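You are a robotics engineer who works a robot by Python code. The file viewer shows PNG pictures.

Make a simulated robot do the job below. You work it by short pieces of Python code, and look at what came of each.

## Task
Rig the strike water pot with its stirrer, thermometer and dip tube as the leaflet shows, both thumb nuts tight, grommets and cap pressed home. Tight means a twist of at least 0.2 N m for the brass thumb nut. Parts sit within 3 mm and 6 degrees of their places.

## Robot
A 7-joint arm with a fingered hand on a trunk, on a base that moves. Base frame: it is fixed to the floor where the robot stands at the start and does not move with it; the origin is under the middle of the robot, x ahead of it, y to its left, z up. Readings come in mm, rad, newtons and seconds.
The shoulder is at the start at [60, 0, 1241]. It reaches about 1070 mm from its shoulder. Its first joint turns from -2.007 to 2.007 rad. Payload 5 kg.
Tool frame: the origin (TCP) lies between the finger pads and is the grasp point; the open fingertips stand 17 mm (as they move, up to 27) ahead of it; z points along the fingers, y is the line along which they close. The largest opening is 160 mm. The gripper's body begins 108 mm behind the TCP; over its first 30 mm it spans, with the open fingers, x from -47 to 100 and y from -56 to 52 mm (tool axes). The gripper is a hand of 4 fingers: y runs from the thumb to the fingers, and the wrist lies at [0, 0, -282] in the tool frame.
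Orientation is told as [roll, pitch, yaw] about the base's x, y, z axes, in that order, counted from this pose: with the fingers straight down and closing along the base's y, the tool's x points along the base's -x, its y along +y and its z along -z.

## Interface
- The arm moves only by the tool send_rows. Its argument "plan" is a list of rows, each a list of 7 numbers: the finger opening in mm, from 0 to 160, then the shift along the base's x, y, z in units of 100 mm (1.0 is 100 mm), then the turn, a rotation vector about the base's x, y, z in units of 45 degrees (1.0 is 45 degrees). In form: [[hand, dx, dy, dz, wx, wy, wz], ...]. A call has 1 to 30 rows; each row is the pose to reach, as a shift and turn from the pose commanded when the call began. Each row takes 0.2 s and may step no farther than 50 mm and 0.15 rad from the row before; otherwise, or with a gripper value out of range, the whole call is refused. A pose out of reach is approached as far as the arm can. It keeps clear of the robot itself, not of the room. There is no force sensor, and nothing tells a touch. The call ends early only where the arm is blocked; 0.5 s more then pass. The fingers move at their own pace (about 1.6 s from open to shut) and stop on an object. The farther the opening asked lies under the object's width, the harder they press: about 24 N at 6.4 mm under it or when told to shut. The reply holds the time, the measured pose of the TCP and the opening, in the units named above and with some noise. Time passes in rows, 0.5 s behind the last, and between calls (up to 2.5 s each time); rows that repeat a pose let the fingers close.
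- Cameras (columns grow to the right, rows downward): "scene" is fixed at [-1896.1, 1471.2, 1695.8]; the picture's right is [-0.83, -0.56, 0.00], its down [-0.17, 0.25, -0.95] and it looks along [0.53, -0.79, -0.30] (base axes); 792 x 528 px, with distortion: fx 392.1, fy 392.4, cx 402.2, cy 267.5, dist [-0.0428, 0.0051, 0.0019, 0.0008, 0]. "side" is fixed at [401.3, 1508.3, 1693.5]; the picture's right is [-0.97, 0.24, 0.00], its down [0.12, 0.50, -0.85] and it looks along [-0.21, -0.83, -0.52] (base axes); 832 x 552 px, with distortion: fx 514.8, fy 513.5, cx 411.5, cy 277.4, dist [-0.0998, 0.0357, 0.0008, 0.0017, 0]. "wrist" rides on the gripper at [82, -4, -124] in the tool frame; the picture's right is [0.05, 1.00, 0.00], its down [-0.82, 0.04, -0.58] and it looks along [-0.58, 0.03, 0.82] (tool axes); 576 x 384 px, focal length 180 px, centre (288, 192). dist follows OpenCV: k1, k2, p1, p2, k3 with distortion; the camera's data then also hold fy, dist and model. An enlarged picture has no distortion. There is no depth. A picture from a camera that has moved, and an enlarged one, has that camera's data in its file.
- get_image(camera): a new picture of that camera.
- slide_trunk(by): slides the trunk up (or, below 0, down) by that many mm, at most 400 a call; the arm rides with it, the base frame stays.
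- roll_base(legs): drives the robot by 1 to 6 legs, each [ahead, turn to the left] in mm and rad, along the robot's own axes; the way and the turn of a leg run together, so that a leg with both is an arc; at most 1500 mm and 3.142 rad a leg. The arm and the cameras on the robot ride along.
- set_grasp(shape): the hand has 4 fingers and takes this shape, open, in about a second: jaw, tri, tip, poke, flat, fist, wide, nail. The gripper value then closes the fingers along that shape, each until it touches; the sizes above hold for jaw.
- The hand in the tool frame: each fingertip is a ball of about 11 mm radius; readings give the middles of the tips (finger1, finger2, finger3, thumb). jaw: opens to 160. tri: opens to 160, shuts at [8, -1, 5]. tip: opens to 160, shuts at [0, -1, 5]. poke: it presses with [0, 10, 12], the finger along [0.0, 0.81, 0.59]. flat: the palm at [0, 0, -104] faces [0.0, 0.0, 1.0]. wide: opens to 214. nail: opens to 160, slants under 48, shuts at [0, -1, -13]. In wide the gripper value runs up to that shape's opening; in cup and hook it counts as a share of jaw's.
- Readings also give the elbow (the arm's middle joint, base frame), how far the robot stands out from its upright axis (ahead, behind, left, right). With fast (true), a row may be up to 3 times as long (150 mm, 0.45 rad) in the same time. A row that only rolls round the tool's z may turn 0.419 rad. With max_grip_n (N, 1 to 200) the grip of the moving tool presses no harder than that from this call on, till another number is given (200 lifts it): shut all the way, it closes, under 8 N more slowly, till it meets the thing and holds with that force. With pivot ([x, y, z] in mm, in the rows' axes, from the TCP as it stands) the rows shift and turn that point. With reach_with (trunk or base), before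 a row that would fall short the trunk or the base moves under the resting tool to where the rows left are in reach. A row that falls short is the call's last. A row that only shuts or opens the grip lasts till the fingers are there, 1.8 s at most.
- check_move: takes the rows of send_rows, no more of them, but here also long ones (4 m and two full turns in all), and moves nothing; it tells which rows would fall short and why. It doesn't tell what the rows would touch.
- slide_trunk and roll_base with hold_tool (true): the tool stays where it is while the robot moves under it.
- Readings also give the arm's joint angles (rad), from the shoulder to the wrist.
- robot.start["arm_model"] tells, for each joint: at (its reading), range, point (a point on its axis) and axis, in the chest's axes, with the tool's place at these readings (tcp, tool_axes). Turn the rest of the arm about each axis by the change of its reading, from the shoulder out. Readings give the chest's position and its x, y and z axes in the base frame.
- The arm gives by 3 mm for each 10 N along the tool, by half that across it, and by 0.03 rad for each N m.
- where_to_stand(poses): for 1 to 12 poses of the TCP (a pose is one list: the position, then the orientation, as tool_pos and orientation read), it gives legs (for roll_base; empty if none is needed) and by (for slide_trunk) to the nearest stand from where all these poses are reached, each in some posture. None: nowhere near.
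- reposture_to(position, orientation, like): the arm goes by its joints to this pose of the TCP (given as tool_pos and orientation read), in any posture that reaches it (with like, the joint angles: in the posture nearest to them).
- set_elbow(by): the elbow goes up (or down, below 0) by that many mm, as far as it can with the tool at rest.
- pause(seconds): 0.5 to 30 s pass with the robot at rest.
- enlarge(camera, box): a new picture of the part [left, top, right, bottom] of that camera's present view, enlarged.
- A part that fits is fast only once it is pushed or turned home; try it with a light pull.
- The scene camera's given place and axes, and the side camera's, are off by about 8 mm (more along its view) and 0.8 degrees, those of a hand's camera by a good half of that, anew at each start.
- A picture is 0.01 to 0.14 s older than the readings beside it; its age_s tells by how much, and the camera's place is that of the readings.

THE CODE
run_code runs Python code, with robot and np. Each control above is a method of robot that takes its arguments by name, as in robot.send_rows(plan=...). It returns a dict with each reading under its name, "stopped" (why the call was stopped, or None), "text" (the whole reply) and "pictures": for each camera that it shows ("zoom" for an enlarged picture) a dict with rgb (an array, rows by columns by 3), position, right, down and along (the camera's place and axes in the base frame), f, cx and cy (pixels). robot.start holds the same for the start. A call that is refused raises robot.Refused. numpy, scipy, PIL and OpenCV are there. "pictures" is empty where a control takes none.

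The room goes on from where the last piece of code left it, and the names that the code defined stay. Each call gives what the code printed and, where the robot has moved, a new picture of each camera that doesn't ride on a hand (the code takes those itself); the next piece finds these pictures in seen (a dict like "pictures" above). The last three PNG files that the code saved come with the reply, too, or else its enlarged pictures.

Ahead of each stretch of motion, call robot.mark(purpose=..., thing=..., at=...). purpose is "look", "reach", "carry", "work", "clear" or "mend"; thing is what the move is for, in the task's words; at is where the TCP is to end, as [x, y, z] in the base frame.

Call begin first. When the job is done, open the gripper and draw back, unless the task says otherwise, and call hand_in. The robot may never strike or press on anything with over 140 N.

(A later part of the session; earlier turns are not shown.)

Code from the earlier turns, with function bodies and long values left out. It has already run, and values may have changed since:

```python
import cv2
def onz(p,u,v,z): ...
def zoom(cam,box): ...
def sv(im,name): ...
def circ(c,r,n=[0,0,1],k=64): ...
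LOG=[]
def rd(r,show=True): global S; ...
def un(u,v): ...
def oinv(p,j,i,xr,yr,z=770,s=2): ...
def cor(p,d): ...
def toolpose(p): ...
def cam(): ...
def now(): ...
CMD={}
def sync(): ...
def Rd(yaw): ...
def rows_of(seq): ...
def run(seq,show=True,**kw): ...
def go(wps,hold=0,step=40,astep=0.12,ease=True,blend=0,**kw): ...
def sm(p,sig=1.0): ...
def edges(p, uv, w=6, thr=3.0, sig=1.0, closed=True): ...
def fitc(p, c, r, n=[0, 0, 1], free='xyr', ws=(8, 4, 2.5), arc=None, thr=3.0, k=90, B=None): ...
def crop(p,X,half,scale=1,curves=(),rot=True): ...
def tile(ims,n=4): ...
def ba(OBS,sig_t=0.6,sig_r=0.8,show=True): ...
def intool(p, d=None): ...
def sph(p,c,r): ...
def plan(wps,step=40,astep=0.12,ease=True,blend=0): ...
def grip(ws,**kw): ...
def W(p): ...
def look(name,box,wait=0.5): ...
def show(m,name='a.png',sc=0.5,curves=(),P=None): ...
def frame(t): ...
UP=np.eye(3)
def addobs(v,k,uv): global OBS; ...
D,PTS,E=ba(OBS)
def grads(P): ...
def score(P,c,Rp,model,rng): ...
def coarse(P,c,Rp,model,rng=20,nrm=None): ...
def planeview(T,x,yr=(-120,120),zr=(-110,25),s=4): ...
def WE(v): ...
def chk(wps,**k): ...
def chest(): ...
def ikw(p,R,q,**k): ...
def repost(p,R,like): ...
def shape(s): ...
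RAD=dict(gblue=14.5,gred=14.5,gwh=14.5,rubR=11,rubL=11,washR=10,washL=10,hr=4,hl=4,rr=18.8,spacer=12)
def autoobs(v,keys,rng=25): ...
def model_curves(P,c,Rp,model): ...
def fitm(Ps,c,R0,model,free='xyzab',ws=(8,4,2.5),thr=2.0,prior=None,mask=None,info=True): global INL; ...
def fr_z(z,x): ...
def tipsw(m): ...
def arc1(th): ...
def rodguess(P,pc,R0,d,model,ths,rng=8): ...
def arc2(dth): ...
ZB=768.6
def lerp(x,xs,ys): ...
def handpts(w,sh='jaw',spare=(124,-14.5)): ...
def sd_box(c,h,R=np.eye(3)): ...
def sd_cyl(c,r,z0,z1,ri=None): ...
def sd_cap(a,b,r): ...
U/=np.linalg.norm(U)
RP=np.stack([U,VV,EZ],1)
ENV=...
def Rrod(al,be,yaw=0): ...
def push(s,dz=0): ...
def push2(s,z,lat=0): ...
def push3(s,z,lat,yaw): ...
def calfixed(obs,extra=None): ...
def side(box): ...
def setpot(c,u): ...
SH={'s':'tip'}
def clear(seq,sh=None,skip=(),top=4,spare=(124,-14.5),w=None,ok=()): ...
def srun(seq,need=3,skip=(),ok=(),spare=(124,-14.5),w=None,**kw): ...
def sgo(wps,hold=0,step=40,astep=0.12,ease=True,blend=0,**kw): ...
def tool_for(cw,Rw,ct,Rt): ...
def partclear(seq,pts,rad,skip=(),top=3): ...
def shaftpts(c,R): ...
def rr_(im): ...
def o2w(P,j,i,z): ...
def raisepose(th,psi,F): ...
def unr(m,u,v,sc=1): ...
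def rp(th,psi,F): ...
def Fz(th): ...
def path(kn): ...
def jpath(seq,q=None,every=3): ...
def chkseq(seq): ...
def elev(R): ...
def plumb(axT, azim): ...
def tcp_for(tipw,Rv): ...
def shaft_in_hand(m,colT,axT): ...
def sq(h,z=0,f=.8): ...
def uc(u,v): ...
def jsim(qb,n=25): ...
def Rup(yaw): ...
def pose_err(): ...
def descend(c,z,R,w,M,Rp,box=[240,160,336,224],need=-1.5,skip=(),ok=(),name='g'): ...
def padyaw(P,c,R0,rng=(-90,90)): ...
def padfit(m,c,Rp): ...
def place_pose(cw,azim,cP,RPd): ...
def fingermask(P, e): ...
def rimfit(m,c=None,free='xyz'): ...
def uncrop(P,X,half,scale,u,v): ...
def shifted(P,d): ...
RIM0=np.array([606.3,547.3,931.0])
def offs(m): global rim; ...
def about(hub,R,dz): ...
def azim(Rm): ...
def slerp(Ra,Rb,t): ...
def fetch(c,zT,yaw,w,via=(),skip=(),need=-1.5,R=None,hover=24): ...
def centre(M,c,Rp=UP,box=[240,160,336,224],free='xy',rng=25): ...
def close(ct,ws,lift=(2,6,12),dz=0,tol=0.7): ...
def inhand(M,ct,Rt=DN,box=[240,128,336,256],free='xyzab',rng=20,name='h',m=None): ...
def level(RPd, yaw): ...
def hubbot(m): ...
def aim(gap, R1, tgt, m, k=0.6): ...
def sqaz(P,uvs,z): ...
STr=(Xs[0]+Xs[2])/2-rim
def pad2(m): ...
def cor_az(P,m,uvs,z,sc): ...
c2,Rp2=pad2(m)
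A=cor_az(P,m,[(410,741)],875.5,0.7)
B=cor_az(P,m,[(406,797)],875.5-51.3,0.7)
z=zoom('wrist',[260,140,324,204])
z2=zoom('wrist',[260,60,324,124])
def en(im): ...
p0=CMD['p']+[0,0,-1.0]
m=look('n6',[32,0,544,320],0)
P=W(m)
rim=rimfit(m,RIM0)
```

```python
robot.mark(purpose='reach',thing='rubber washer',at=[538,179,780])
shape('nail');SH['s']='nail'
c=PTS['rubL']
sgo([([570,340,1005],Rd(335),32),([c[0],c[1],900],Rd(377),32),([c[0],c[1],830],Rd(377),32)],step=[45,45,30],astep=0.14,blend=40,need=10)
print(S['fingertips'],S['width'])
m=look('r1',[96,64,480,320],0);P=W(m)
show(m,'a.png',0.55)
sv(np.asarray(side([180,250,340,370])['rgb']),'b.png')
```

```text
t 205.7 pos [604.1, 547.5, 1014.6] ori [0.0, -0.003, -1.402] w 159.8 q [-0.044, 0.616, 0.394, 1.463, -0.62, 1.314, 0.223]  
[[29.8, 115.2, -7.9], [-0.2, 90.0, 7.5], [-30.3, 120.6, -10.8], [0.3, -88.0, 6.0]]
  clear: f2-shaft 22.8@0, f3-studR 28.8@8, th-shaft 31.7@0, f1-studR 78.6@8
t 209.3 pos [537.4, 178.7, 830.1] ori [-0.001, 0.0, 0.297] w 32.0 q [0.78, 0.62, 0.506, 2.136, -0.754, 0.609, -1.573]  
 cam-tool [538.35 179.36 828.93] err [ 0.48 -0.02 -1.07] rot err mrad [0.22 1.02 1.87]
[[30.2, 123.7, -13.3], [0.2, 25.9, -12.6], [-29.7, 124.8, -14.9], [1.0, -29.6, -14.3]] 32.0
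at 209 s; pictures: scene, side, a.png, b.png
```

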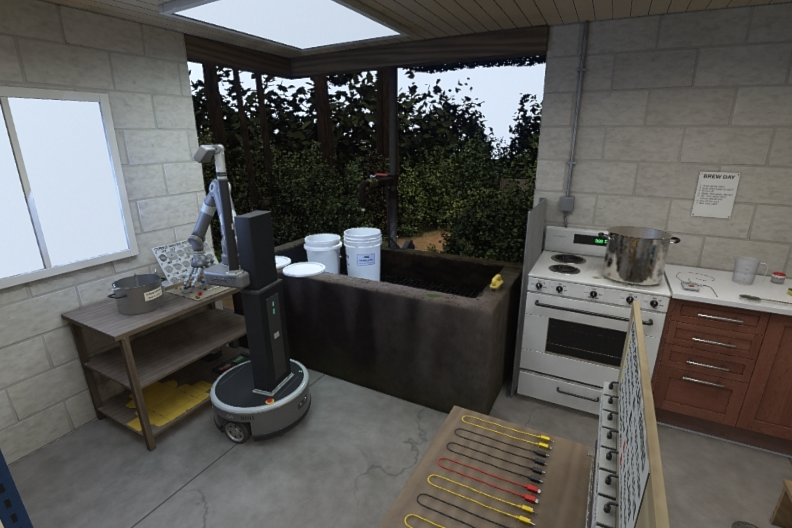

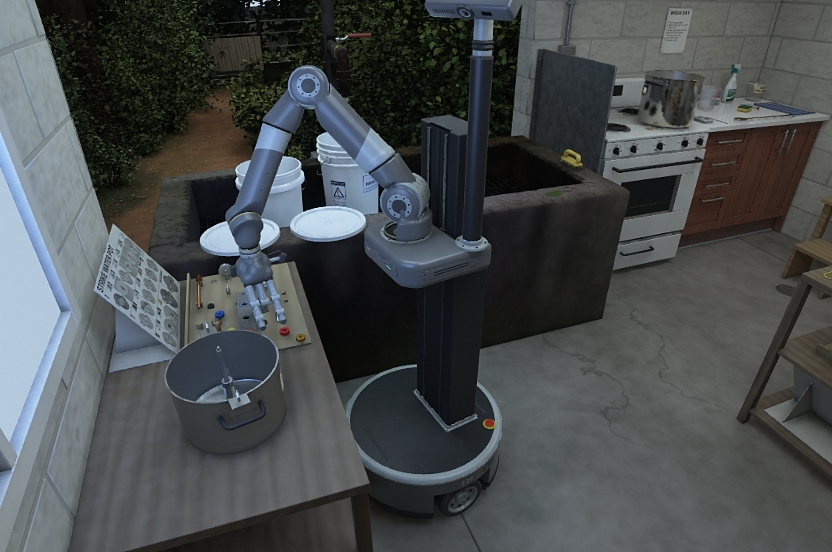

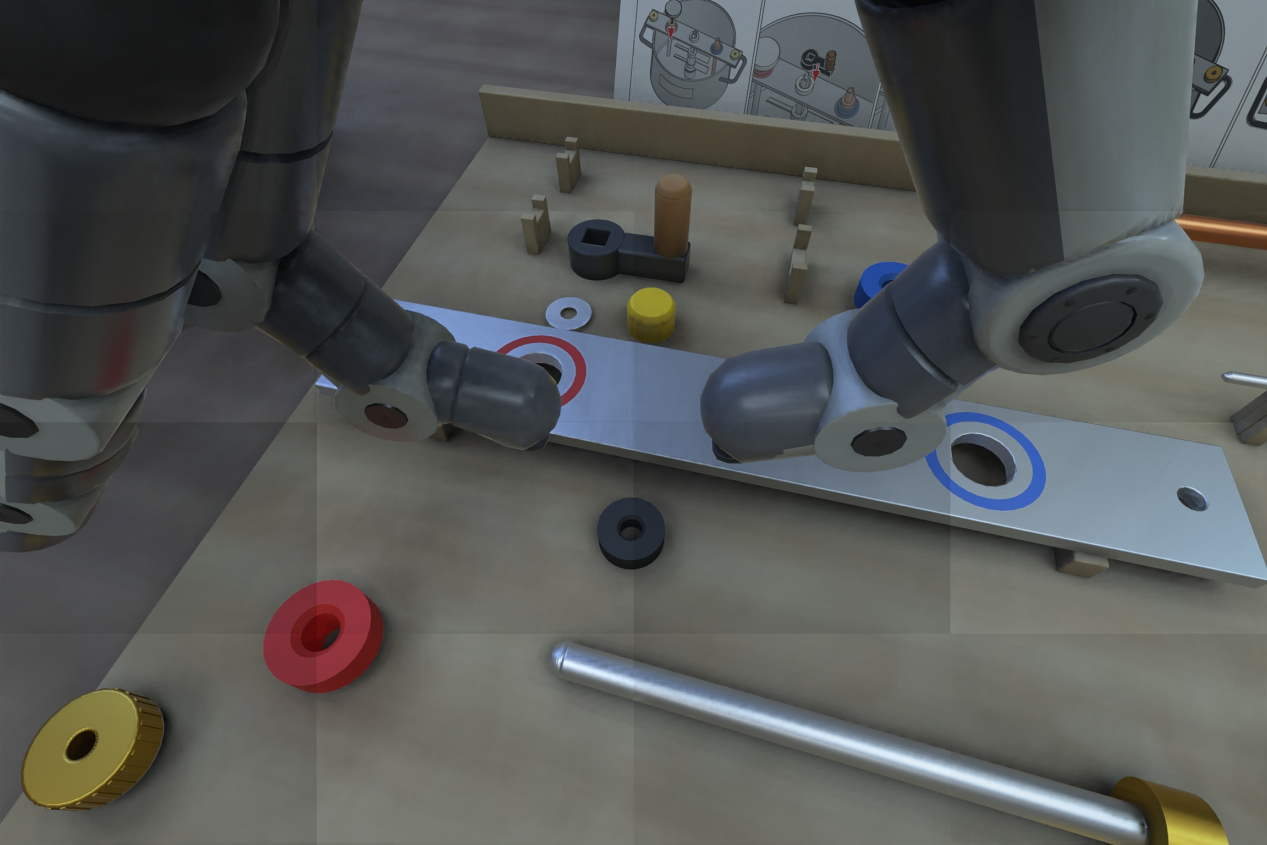

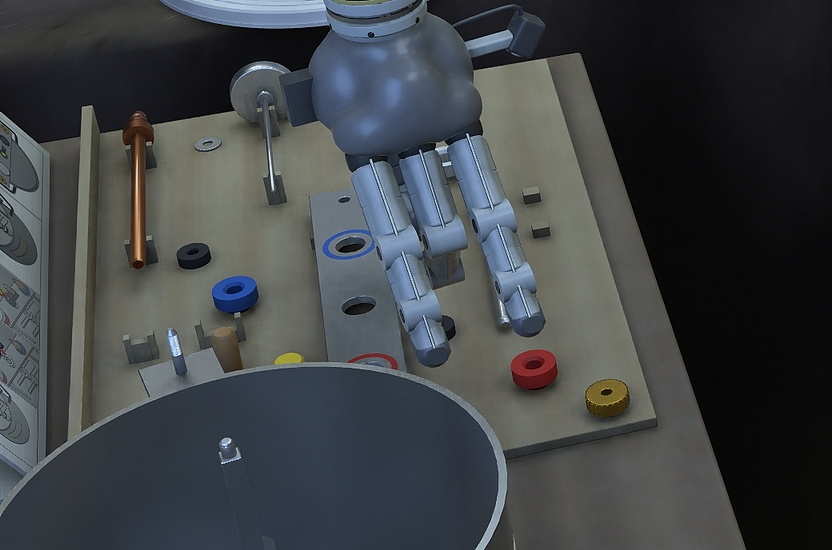

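```python
last=None
for l in LOG:
    if l.get('shape')=='tip':
        s=(l['width'],l['fingertips'])
        if s!=last: print(l['clock'],l['width'],l['fingertips'])
        last=s
T=intool(m)
sv(tile([crop(T,[0,22,-8],110,3.5),crop(T,[0,-24,-8],110,3.5)],2),'a.png')
sv(np.asarray(robot.enlarge(camera='scene',box=[170,250,240,300])['pictures']['zoom']['rgb']),'b.png')
for k in ['rubL','gred','nutN','washL','cap']:
    r_={'cap':10.5,'nutN':14}.get(k,RAD.get(k));x,f,e=fitc(P,PTS[k],r_,free='xyr',ws=(8,4,2.5));print(k,x,x[:3]-PTS[k],round(f,2))
```

```text
41.5 159.4 [[30.0, 115.8, -7.7], [-0.6, 88.9, 7.2], [-30.1, 116.5, -8.4], [-0.1, -88.5, 6.0]]
42.0 159.9 [[29.7, 124.2, -13.5], [0.3, 89.5, 7.7], [-30.1, 124.0, -14.6], [0.3, -93.4, 4.1]]
44.7 21.3 [[30.1, 123.4, -12.9], [0.7, 14.4, 4.8], [-29.6, 122.9, -12.8], [0.0, -26.0, 3.1]]
45.2 15.9 [[30.5, 123.9, -14.1], [0.7, 17.9, 5.9], [-29.9, 124.3, -15.1], [0.4, -20.5, 3.5]]
46.5 12.3 [[30.1, 120.0, -9.9], [-0.3, 16.3, 5.8], [-30.4, 120.8, -9.9], [0.0, -18.8, 4.7]]
47.8 7.4 [[29.7, 109.6, -3.4], [0.0, 13.1, 6.2], [-29.5, 107.7, -3.3], [0.4, -16.1, 3.7]]
48.3 7.1 [[30.1, 106.5, -1.1], [0.0, 13.1, 6.2], [-29.3, 96.2, 3.6], [0.4, -16.1, 3.7]]
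49.9 7.0 [[30.0, 102.3, 2.0], [0.0, 13.1, 6.2], [-30.1, 94.6, 4.5], [0.4, -16.1, 3.7]]
52.8 1.1 [[30.0, 113.0, -6.2], [0.2, 7.9, 5.0], [-30.6, 112.0, -4.9], [-0.1, -11.6, 2.9]]
53.5 0.0 [[28.9, 111.2, -2.8], [0.0, 7.5, 6.1], [-30.8, 114.3, -5.3], [-0.3, -10.8, 4.0]]
55.6 20.2 [[29.2, 123.2, -13.1], [0.0, 21.1, 5.5], [-30.4, 120.3, -11.8], [-0.1, -22.2, 3.6]]
58.7 19.7 [[29.2, 123.2, -13.1], [0.0, 21.1, 5.5], [-29.8, 124.9, -14.4], [-0.1, -22.2, 3.6]]
61.4 18.5 [[29.2, 123.2, -13.1], [0.0, 21.1, 5.5], [-29.8, 124.9, -14.4], [0.1, -21.1, 3.7]]
62.9 19.8 [[29.2, 123.2, -13.1], [0.0, 21.1, 5.5], [-29.8, 124.9, -14.4], [-0.4, -25.0, 5.1]]
64.6 20.6 [[29.2, 123.2, -13.1], [0.0, 21.1, 5.5], [-29.8, 124.9, -14.4], [0.5, -24.9, 4.4]]
66.6 23.4 [[29.2, 123.2, -13.1], [-0.4, 22.3, 6.1], [-30.0, 124.4, -13.9], [0.5, -24.9, 4.4]]
69.1 23.3 [[29.2, 123.2, -13.1], [-0.4, 22.3, 6.1], [-30.1, 125.3, -15.2], [-0.3, -22.5, 2.5]]
71.2 10.0 [[29.8, 104.4, 0.0], [0.5, 11.7, 4.7], [-29.1, 103.8, -0.8], [0.0, -14.5, 2.8]]
72.3 8.5 [[29.8, 94.7, 4.5], [0.5, 11.7, 4.7], [-29.8, 95.4, 4.7], [0.0, -14.5, 2.8]]
76.8 7.7 [[29.8, 94.7, 4.5], [0.5, 11.7, 4.7], [-30.4, 94.0, 3.4], [0.4, -14.7, 3.9]]
79.3 28.0 [[29.2, 122.9, -13.9], [0.2, 21.3, 6.4], [-29.5, 124.9, -14.4], [-0.6, -30.0, 5.0]]
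81.4 24.6 [[30.1, 126.1, -14.9], [0.2, 21.3, 6.4], [-29.5, 124.9, -14.4], [0.1, -25.6, 4.7]]
125.6 159.9 [[31.0, 114.8, -7.9], [-0.4, 89.2, 7.3], [-30.3, 115.0, -6.9], [-0.3, -88.2, 6.5]]
126.1 159.7 [[29.1, 123.9, -15.7], [0.5, 89.6, 7.2], [-30.1, 123.8, -15.2], [0.0, -92.3, 3.4]]
128.4 43.4 [[29.1, 123.9, -15.7], [0.7, 30.1, 5.6], [-30.1, 123.8, -15.2], [-0.4, -38.0, 4.7]]
129.9 37.6 [[30.7, 121.8, -10.8], [-0.1, 28.4, 5.4], [-30.1, 123.8, -15.2], [0.3, -31.9, 3.9]]
131.7 23.9 [[29.8, 106.8, -1.7], [0.0, 19.1, 5.7], [-30.4, 111.9, -4.3], [-0.3, -22.6, 2.9]]
133.3 23.0 [[29.5, 94.9, 4.0], [0.0, 19.1, 5.7], [-30.1, 99.9, 3.0], [-0.2, -23.0, 3.4]]
137.8 22.5 [[29.5, 94.9, 4.0], [0.0, 19.1, 5.7], [-30.0, 94.5, 4.0], [-0.2, -24.0, 3.9]]
138.3 21.8 [[30.2, 97.0, 3.8], [0.1, 18.5, 5.6], [-30.3, 95.8, 3.3], [-0.2, -24.0, 3.9]]
139.8 21.8 [[29.5, 104.8, 0.3], [0.3, 19.5, 6.3], [-29.6, 104.3, 0.2], [-0.2, -24.0, 3.9]]
140.3 21.6 [[30.2, 109.0, -3.1], [0.3, 19.5, 6.3], [-29.5, 107.8, -3.1], [-0.2, -24.0, 3.9]]
141.4 21.9 [[29.9, 97.4, 3.0], [0.0, 19.9, 4.2], [-29.7, 97.8, 2.4], [-0.2, -24.0, 3.9]]
142.9 22.2 [[30.6, 111.3, -5.6], [0.2, 20.1, 6.9], [-29.7, 110.8, -5.1], [-0.2, -24.0, 3.9]]
145.2 21.9 [[30.6, 112.7, -4.9], [-0.3, 20.8, 5.6], [-30.0, 112.0, -5.0], [-0.2, -24.0, 3.9]]
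146.7 34.5 [[30.1, 123.8, -14.0], [-0.5, 28.0, 6.1], [-30.2, 123.9, -15.2], [0.2, -28.8, 3.7]]
148.1 34.6 [[30.2, 122.0, -13.4], [0.6, 27.4, 5.5], [-30.2, 123.9, -15.2], [0.2, -28.8, 3.7]]
152.5 38.8 [[30.2, 122.0, -13.4], [0.6, 29.0, 6.5], [-30.2, 123.9, -15.2], [-0.4, -30.8, 4.0]]
153.8 23.3 [[30.2, 106.9, -1.2], [0.7, 18.2, 3.1], [-30.8, 104.7, 0.5], [0.2, -21.5, 2.8]]
154.9 22.7 [[30.5, 93.5, 4.1], [0.4, 18.3, 5.7], [-30.1, 94.6, 3.8], [-0.2, -22.7, 3.2]]
164.1 21.9 [[30.5, 93.5, 4.1], [0.4, 18.3, 5.7], [-30.1, 94.6, 3.8], [0.2, -23.7, 3.9]]
165.6 35.8 [[30.1, 123.1, -14.1], [-0.1, 28.1, 5.9], [-30.4, 120.3, -11.0], [-0.6, -29.9, 4.3]]
167.1 35.8 [[29.7, 124.6, -15.2], [-0.1, 28.1, 5.9], [-29.8, 124.3, -15.0], [-0.6, -29.9, 4.3]]
172.2 37.8 [[29.7, 124.6, -15.2], [0.6, 29.5, 5.9], [-29.8, 124.3, -15.0], [0.1, -32.9, 4.2]]
173.5 26.5 [[30.1, 102.9, 1.9], [-0.3, 16.4, 3.3], [-29.6, 101.7, 1.6], [-0.6, -23.8, 2.3]]
174.6 25.4 [[30.6, 95.6, 4.5], [-0.1, 18.5, 4.1], [-30.3, 95.0, 4.6], [0.6, -23.0, 2.9]]
179.5 24.9 [[30.6, 95.6, 4.5], [-0.1, 18.5, 4.1], [-30.3, 95.0, 4.6], [-0.4, -24.0, 3.1]]
185.5 24.5 [[30.6, 95.6, 4.5], [0.5, 16.9, 3.9], [-30.3, 95.0, 4.6], [0.9, -24.4, 3.5]]
187.0 35.0 [[30.4, 124.2, -14.5], [0.0, 28.5, 6.5], [-30.1, 122.9, -12.9], [-0.5, -29.3, 4.1]]
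188.5 35.8 [[29.2, 124.4, -14.9], [0.0, 28.5, 6.5], [-30.4, 125.2, -15.0], [-0.5, -29.3, 4.1]]
rubL [537.98 179.57 776.64  10.93] [0.11 0.19 0.  ] 0.89
gred [476.38 250.13 784.47  14.41] [ 0.32 -0.17  0.  ] 0.94
nutN [431.82 290.74 782.3   13.27] [ 0.09 -0.13  0.  ] 0.5
washL [626.24 240.13 770.37   9.91] [ 0.1  -0.01  0.  ] 0.89
cap [631.17 203.96 781.81  10.15] [-0.49 -0.07  0.  ] 0.26
at 209 s; pictures: a.png, b.png
```

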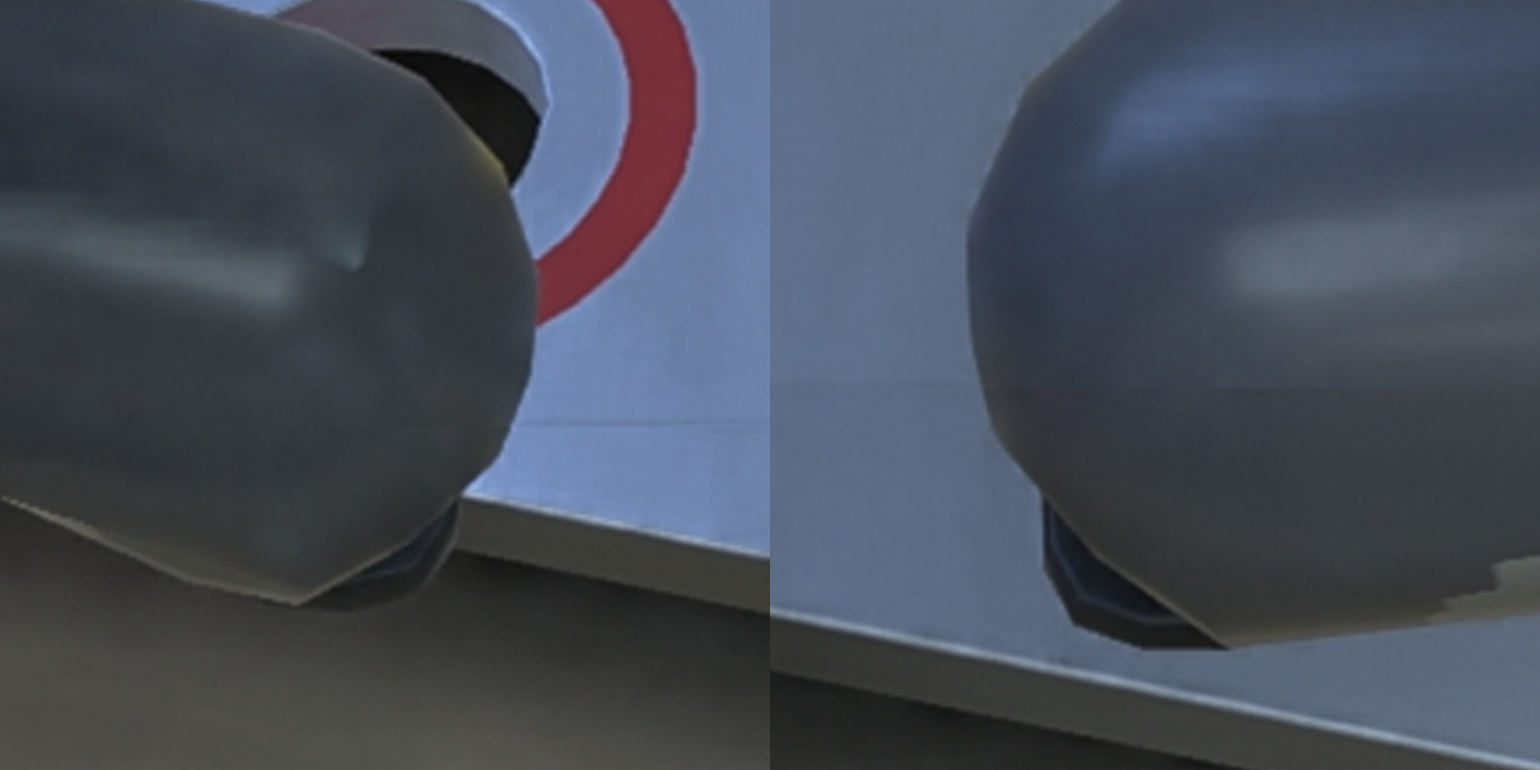

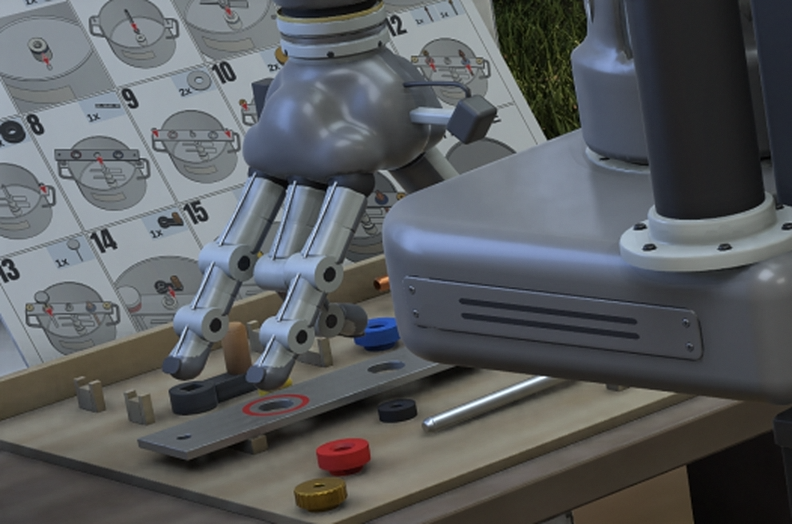

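```python
_hp=handpts
def handpts(w,sh='jaw',spare=(124,-14.5)):
    X,r,nm=_hp(w,sh,spare)
    if sh!='nail' or w>=48: return X,r,nm
    keep=[i for i,n in enumerate(nm) if n not in('f2','th')];X=list(X[keep]);r=list(r[keep]);nm=[nm[i] for i in keep]
    y=w/2+10
    for n_,js,rs in(('f2',[(30,-108),(72,-57),(y+27,-20),(y,-12.6)],[13,12,12,11]),('th',[(-35,-108),(-78,-57),(-y-33,-19),(-y-3.5,-14.3)],[15,15,13,12.5])):
        for k in range(3):
            a,b=np.array(js[k],float),np.array(js[k+1],float)
            for t in np.linspace(0,1,8): q=a+(b-a)*t;X.append([0,q[0],q[1]]);r.append(rs[k]+(rs[k+1]-rs[k])*t);nm.append(n_)
    return np.array(X,float),np.array(r,float),nm
MRUB=[('c',0,10.95,'all'),('c',0,4.4,'all')]
c=np.array([537.98,179.5,776.64]);R=Rd(377)
pt=c*[1,1,0]+R@np.array([0,1.0,0])
sgo([(pt+[0,0,ZB+18],R,32),(pt+[0,0,ZB+3],R,32)],step=[22,7],need=0,skip=('rubL','board','table'))
m,ct=centre(MRUB,c,box=[240,160,336,224]);T=intool(m)
print(ct)
m2=look('r2',[128,128,448,256],0);show(m2,'a.png',0.7)
```

```text
clear: th-bar 1.3@5, f3-bar 8.1@5, f1-gred 8.8@5, f1-nutN 16.3@5
t 210.8 pos [537.8, 180.0, 772.8] ori [-0.001, 0.0, 0.297] w 32.0 q [0.682, 0.744, 0.394, 2.11, -0.82, 0.482, -1.445]  
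 cam-tool [539.42 180.57 771.73] err [1.73 0.11 0.13] rot err mrad [-0.52 -0.64 -0.73]
  fit [ 1.48 -1.26 -4.91] axis [-0.0, -0.001, -1.0]   inl 0.37 rms 0.27
  tips [[30.2, 123.7, -13.3], [0.2, 25.9, -12.6], [-29.7, 124.8, -14.9], [1.0, -29.6, -14.3]]
[ 1.48 -1.26 -4.91]
at 211 s; pictures: scene, side, a.png
```

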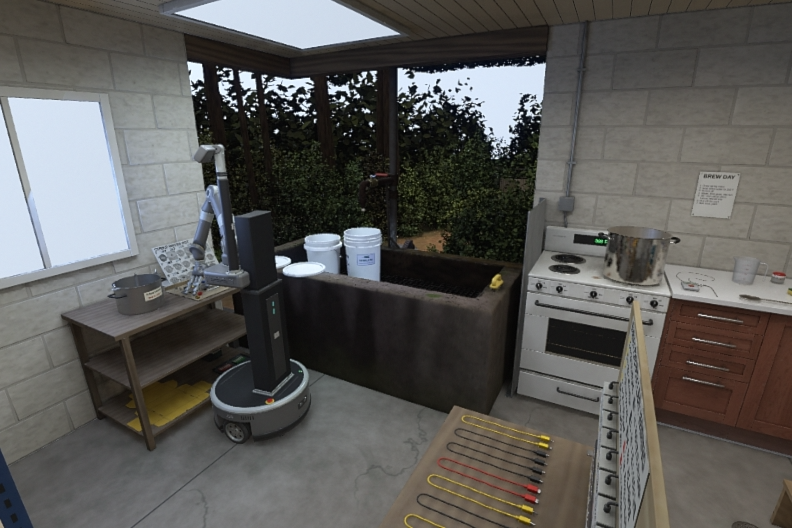

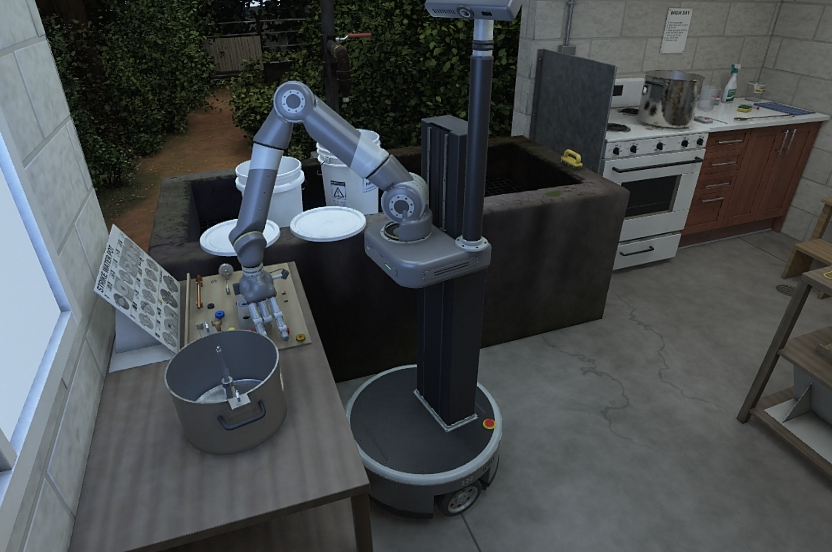

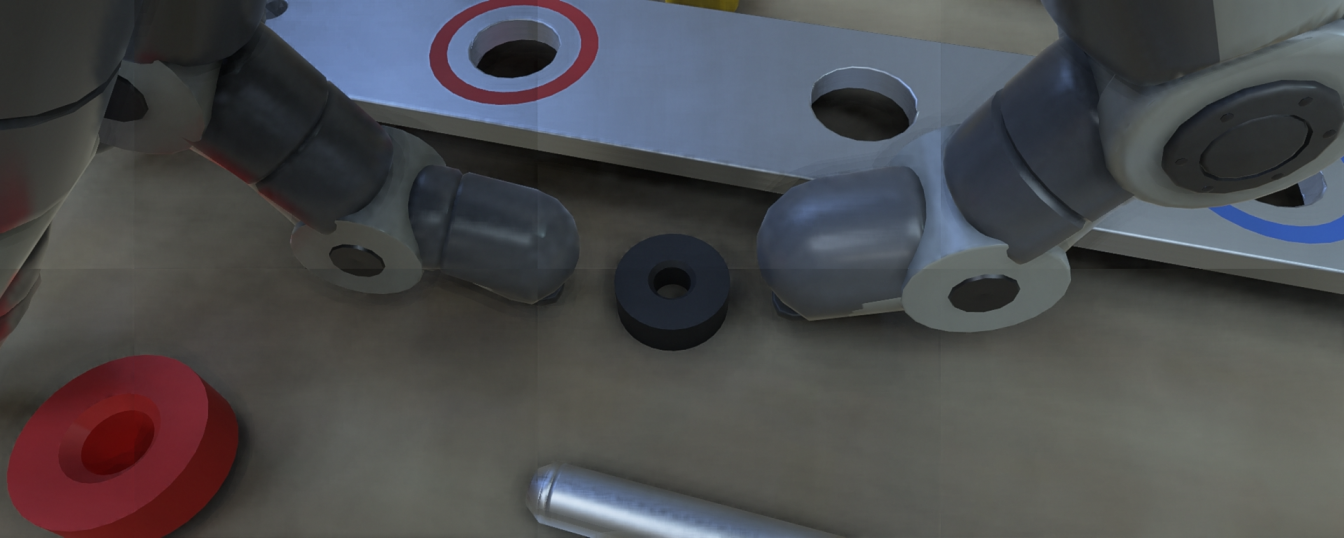

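```python
p=CMD['p']+CMD['R']@np.array([0.9,0,0])+[0,0,-4]
r=run([(p,R,32)],show=False);print(r['tool_pos'],r['fingertips'])
r=run([(p,R,0)],show=False,max_grip_n=5);print(r['clock'],r['tool_pos'],r['fingertips'],r['width'])
robot.mark(purpose='carry',thing='rubber washer',at=[565,681,945])
r=run([(p+[0,0,h],R,0) for h in (4,12,20,30)]);print(r['fingertips'],r['width'])
m=look('h',[192,128,384,256],0);show(m,'a.png',1.0)
```

```text
[536.1, 180.4, 768.7] [[30.2, 123.7, -13.3], [0.2, 25.9, -12.6], [-29.7, 124.8, -14.9], [1.0, -29.6, -14.3]]
213.0 [535.9, 179.6, 769.9] [[29.6, 114.4, -6.2], [0.3, 15.0, -11.6], [-30.0, 115.4, -7.1], [0.1, -21.7, -14.7]] 14.5
t 214.2 pos [537.9, 180.0, 798.9] ori [-0.002, 0.0, 0.299] w 12.7 q [0.723, 0.682, 0.443, 2.128, -0.791, 0.538, -1.497]  
 cam-tool [535.89 182.13 800.17] err [-0.94  1.94  2.57] rot err mrad [-0.52 -2.43  1.39]
[[30.1, 110.1, -2.8], [0.0, 15.8, -11.4], [-30.3, 109.3, -3.3], [0.3, -21.3, -13.5]] 12.7
at 214 s; pictures: scene, side, a.png
```

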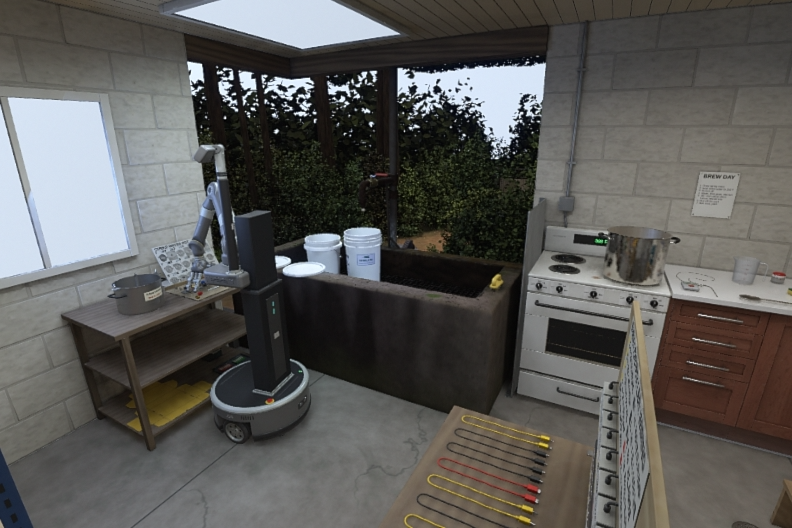

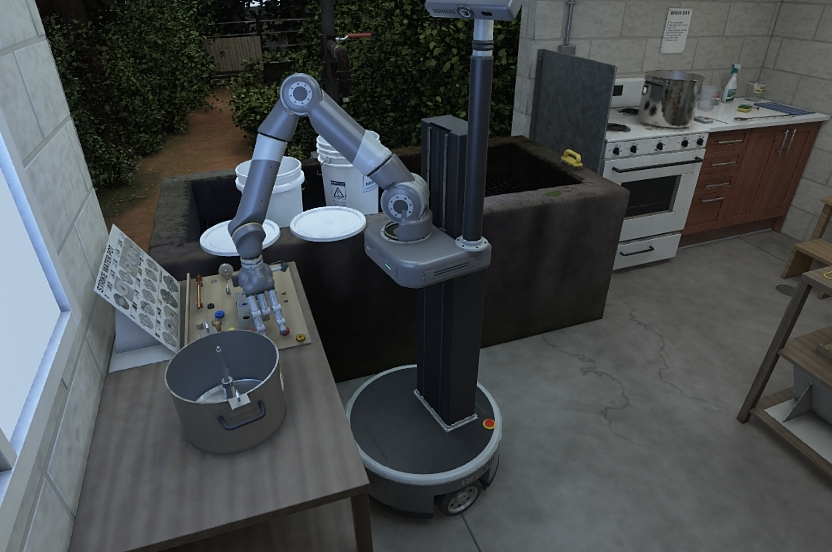

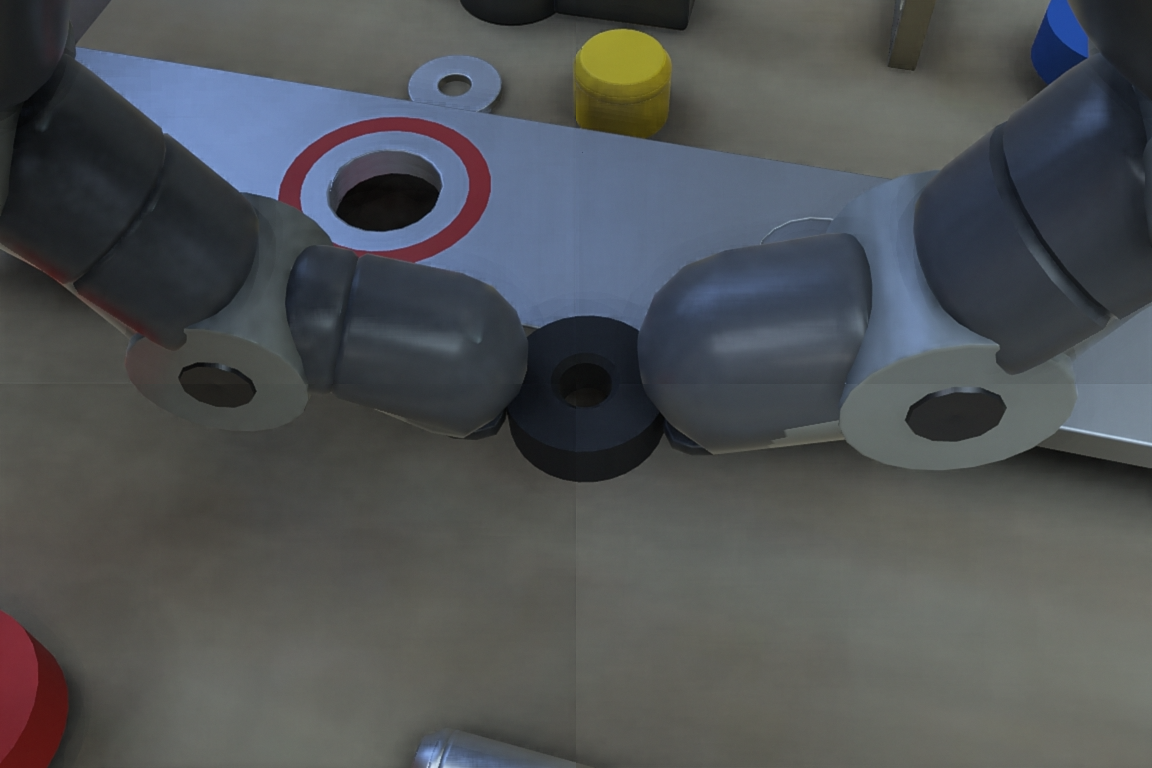

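```python
MRUB=[('c',0,10.95,(-45,45)),('c',0,10.95,(140,220)),('c',0,4.4,'all'),('c',-8,10.95,(-65,65))]
def boost(m,g=2.5,o=10):
    q={k:v for k,v in m.items() if not k.startswith('_') and k not in('sm','gr')};q['rgb']=np.clip((np.asarray(m['rgb']).astype(float)-o)*g,0,255).astype(np.uint8);return q
print([k for k in m.keys()])
mb=boost(m)
_,cP,RPd=inhand(MRUB,np.array([0.5,-1.5,-7.]),m=mb);T=intool(mb)
sv(crop(T,cP,120,3.5,curves=model_curves(T,cP,RPd,MRUB)),'b.png')
ENV.pop('rubL',None)
HB=8
studL=RIM0-139.7*U+[0,0,29.2];studR=RIM0+139.7*U+[0,0,29.2];print(studL,studR)
if INL>0.5:
    R1=level(RPd,377);pa=studL+[0,0,32]-R1@(cP-HB*RPd[:,2])
    sgo([([535,200,930],None,None),([545,330,1015],None,None),([560,600,1025],R1,None),(pa+[0,0,15],R1,None),(pa,R1,None)],step=[45,45,48,35,15],blend=40,need=10,spare=(110,-3))
    m=look('r3',[96,64,480,320],0);P=W(m);rim=rimfit(m,RIM0)
    show(m,'a.png',0.55,curves=[studL,circ(studL-[0,0,29.2],3),hubbot(m)],P=P)
```

```text
['position', 'right', 'down', 'along', 'f', 'cx', 'cy', 'age_s', 'rgb', 'S']
  fit [-0.7  -2.29 -6.19] axis [0.014, 0.046, -0.999]   inl 0.49 rms 0.34
[564.77 680.68 960.2 ] [647.83 413.92 960.2 ]
at 214 s; pictures: b.png
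```

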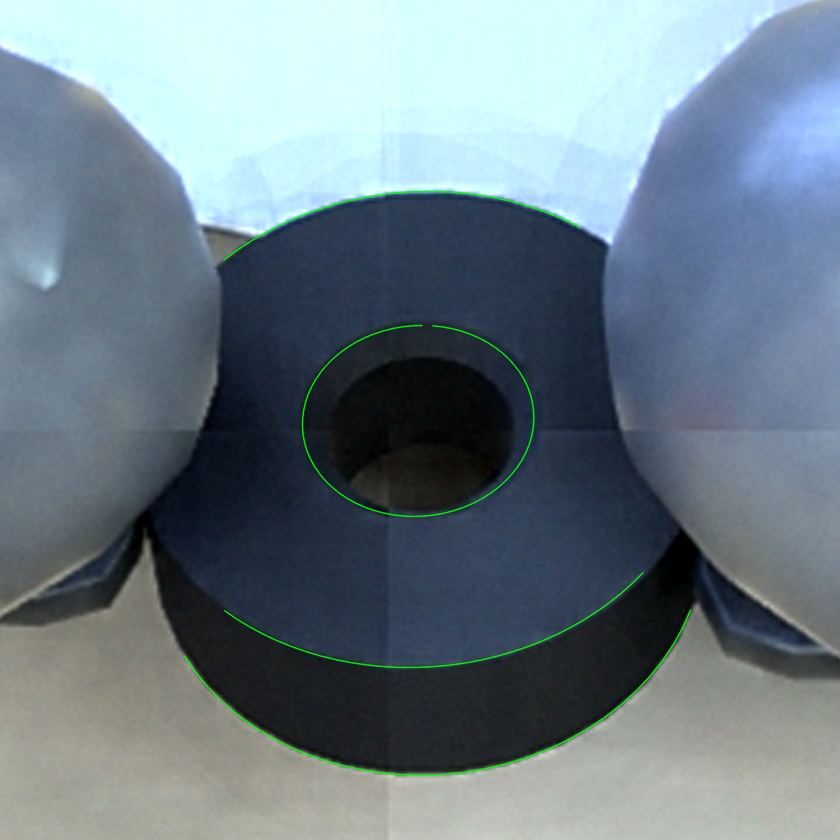

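```python
R1=level(RPd,377);pa=studL+[0,0,32]-R1@(cP-HB*RPd[:,2])
sgo([([535,200,930],None,None),([545,330,1015],None,None),([560,600,1025],R1,None),(pa+[0,0,15],R1,None),(pa,R1,None)],step=[45,45,48,35,15],blend=40,need=10,spare=(110,-3))
m=look('r3',[96,64,480,320],0);P=W(m);rim=rimfit(m,RIM0)
show(m,'a.png',0.55,curves=[studL,circ(studL-[0,0,29.2],3),hubbot(m)],P=P)
sv(crop(P,studL,170,2.5,curves=[studL,circ(studL-[0,0,29.2],3),hubbot(m)]),'b.png')
```

```text
clear: f1-gred 28.2@0, f3-bar 29.2@0, th-bar 40.3@0, f2-bar 42.4@0
t 218.0 pos [563.4, 683.1, 994.2] ori [0.043, 0.017, 0.293] w 12.4 q [-0.122, 0.841, 0.66, 1.236, -0.871, 1.435, -1.23]  
 cam-tool [565.98 682.36 994.09] err [ 2.71 -0.55 -0.04] rot err mrad [-2.95  1.14 -3.92]
  rim [609.2  546.37 931.03] n 110 sd [0.29 0.09 0.23]
at 218 s; pictures: scene, side, a.png, b.png
```

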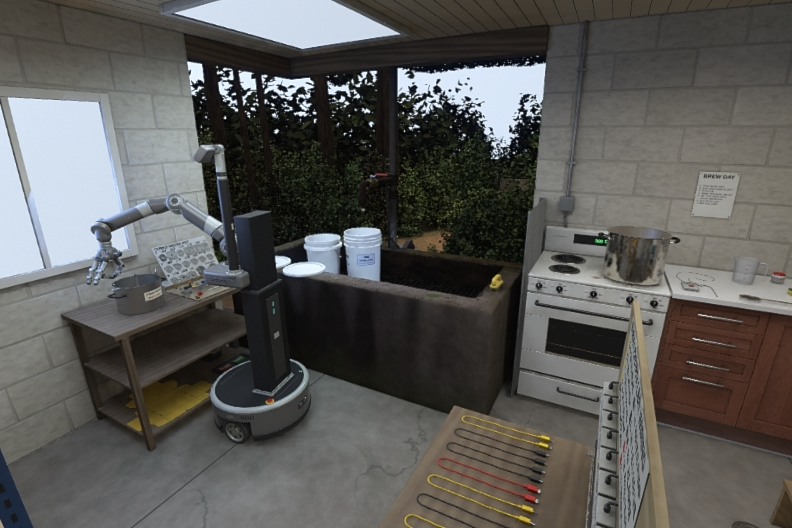

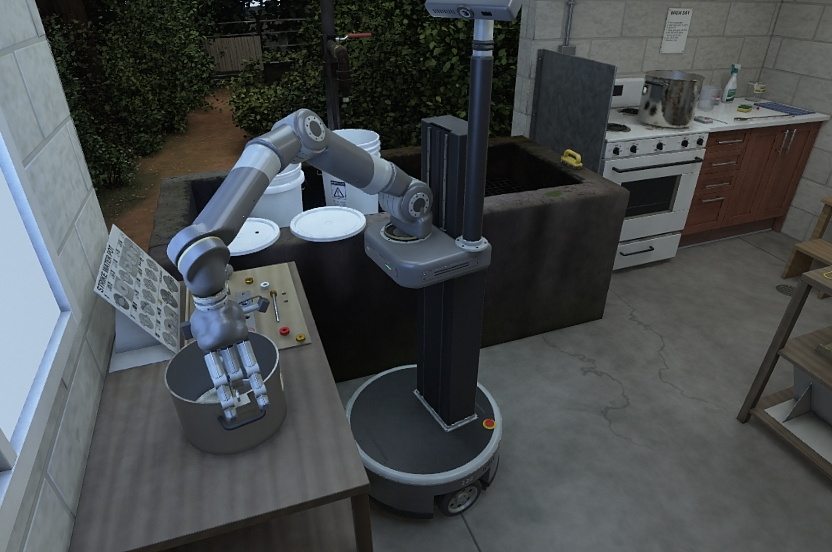

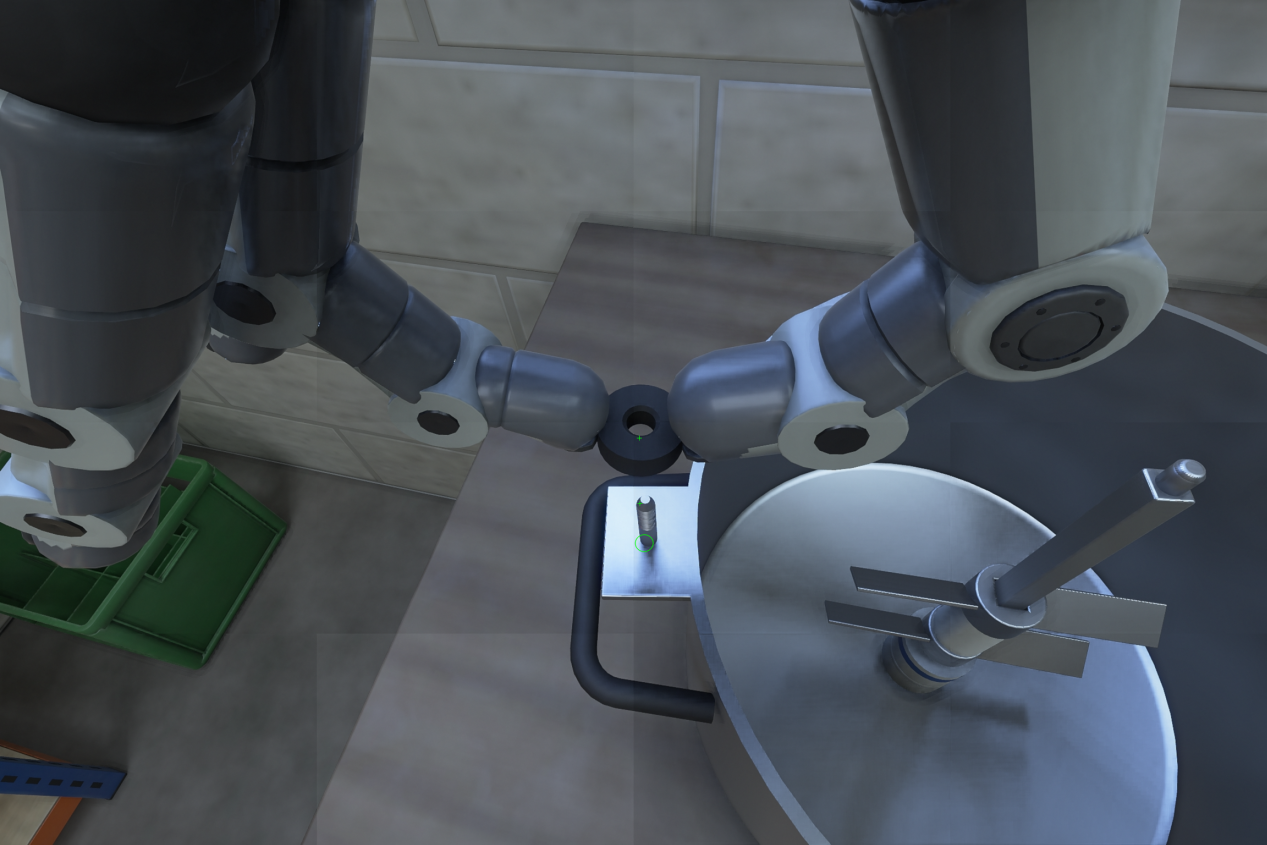

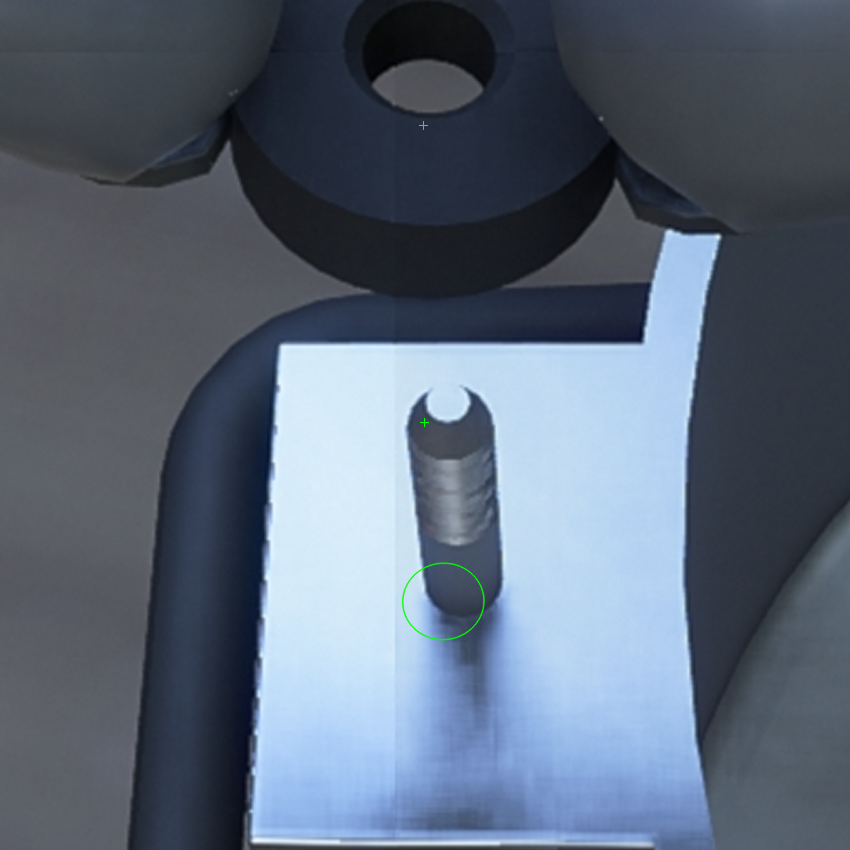

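```python
def uc(u,v,z,X=None,half=170,sc=2.5): return onz(P,*uncrop(P,X,half,sc,u,v),z)
tip=uc(448,402,960.2,studL);print('tip',tip)
for q in [(280,344),(643,342),(251,840),(655,843)]: print(uc(*q,931.0,studL),(uc(*q,931.0,studL)-tip)@RP)
MST=[('c',29.2,1.5,'all'),('s',2,24,3.0),('c',0,3.0,(-70,70))]
cs,_=fitm(P,tip-[0,0,29.2],UP,MST,free='xyz',ws=(3,2))
cs2,_=fitm(P,tip-[0,0,29.2],UP,MST[1:],free='xy',ws=(3,2))
mb=boost(m);_,cP,RPd=inhand(MRUB,cP,RPd,m=mb)
print('washer bottom - tip',hubbot(m)-tip)
sv(crop(P,studL,120,3.5,curves=model_curves(P,cs,UP,MST)),'b.png')
```

```text
tip [566.66 679.7  960.2 ]
[581.1  699.73 931.  ] [-14.84  19.74 -29.2 ]
[589.88 672.71 931.  ] [ 13.57  20.1  -29.2 ]
[543.64 687.75 931.  ] [-14.54 -19.59 -29.2 ]
[552.33 660.8  931.  ] [ 13.78 -19.29 -29.2 ]
  fit [567.74 680.2  928.9 ] axis [0.0, 0.0, 1.0]   inl 0.59 rms 0.31
  fit [566.92 679.83 931.  ] axis [0.0, 0.0, 1.0]   inl 0.78 rms 0.39
  fit [-0.64 -2.85 -6.38] axis [0.015, 0.004, -1.0]   inl 0.59 rms 0.34
washer bottom - tip [ 0.83  0.19 32.14]
at 218 s; pictures: b.png
```

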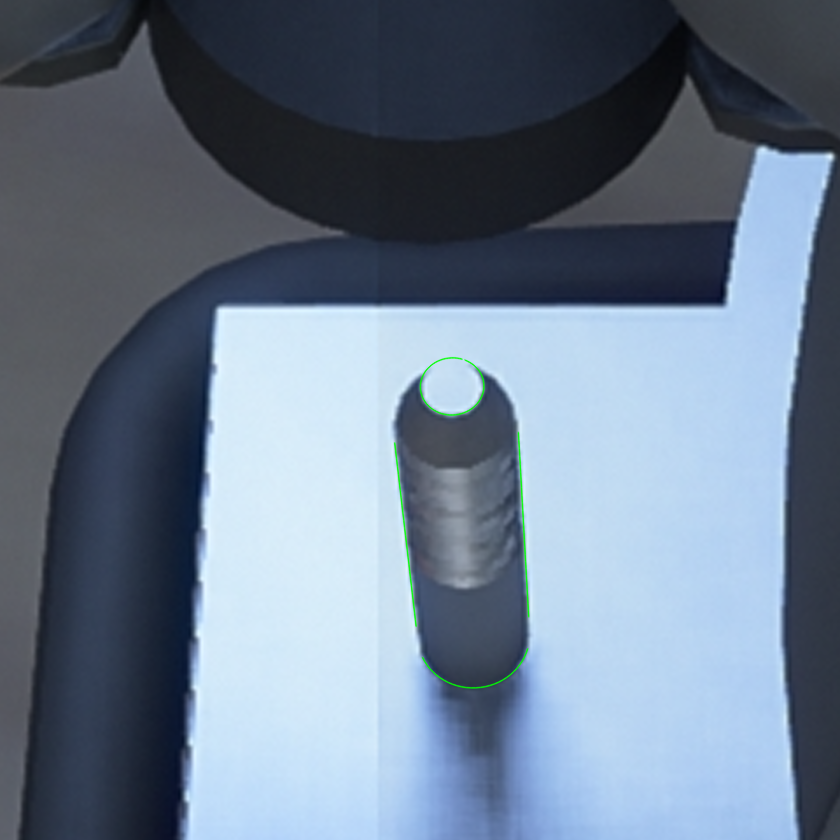

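```python
def MTAB(s):  # s=+1: right tab (outward = +U), -1: left ; part frame RP, origin at the stud's foot
    return [('s',1,8,3.0),('c',0,3.0,(-70,70)),('l',(-12,19.75,0),(12,19.75,0)),('l',(-12,-19.75,0),(12,-19.75,0)),('l',(s*14.6,-18,0),(s*14.6,18,0))]
def studfit(m,foot,s,model=None):
    P=W(m);M=model or MTAB(s);c=coarse(P,foot,RP,M,18);c,_=fitm(P,c,RP,M,free='xy',ws=(3,2));return c
print(studfit(m,np.r_[tip[:2],931.],-1))
tgt=np.array([566.75,679.75,960.2]);R1=level(RPd,377)
pa=aim(3,R1,tgt,m,0.5)
go([(pa,R1,None)],step=12)
m=look('r4',[224,128,352,256],0);P=W(m);ft=studfit(m,tgt-[0,0,29.2],-1)
mb=boost(m);_,cP,RPd=inhand(MRUB,cP,RPd,m=mb);print('washer bottom - tip',hubbot(m)-ft-[0,0,29.2])
sv(crop(P,tgt,170,2.5,curves=model_curves(P,ft,RP,MTAB(-1))+[ft+[0,0,29.2]]),'b.png')
```

```text
fit [566.8  679.88 931.  ] axis [0.0, 0.0, 1.0]   inl 0.54 rms 0.32
[566.8  679.88 931.  ]
t 219.3 pos [564.3, 682.9, 964.5] ori [0.006, 0.015, 0.298] w 12.1 q [-0.14, 0.885, 0.658, 1.241, -0.922, 1.414, -1.189]  
 cam-tool [563.38 683.6  965.21] err [-0.47  1.04  0.37] rot err mrad [3.39 0.86 2.22]
  fit [565.02 681.31 931.  ] axis [0.0, 0.0, 1.0]   inl 0.30 rms 0.29
  fit [-1.07 -2.79 -5.65] axis [0.024, 0.019, -1.0]   inl 0.57 rms 0.35
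washer bottom - tip [ 0.4  -0.14  2.62]
at 219 s; pictures: scene, side, b.png
```

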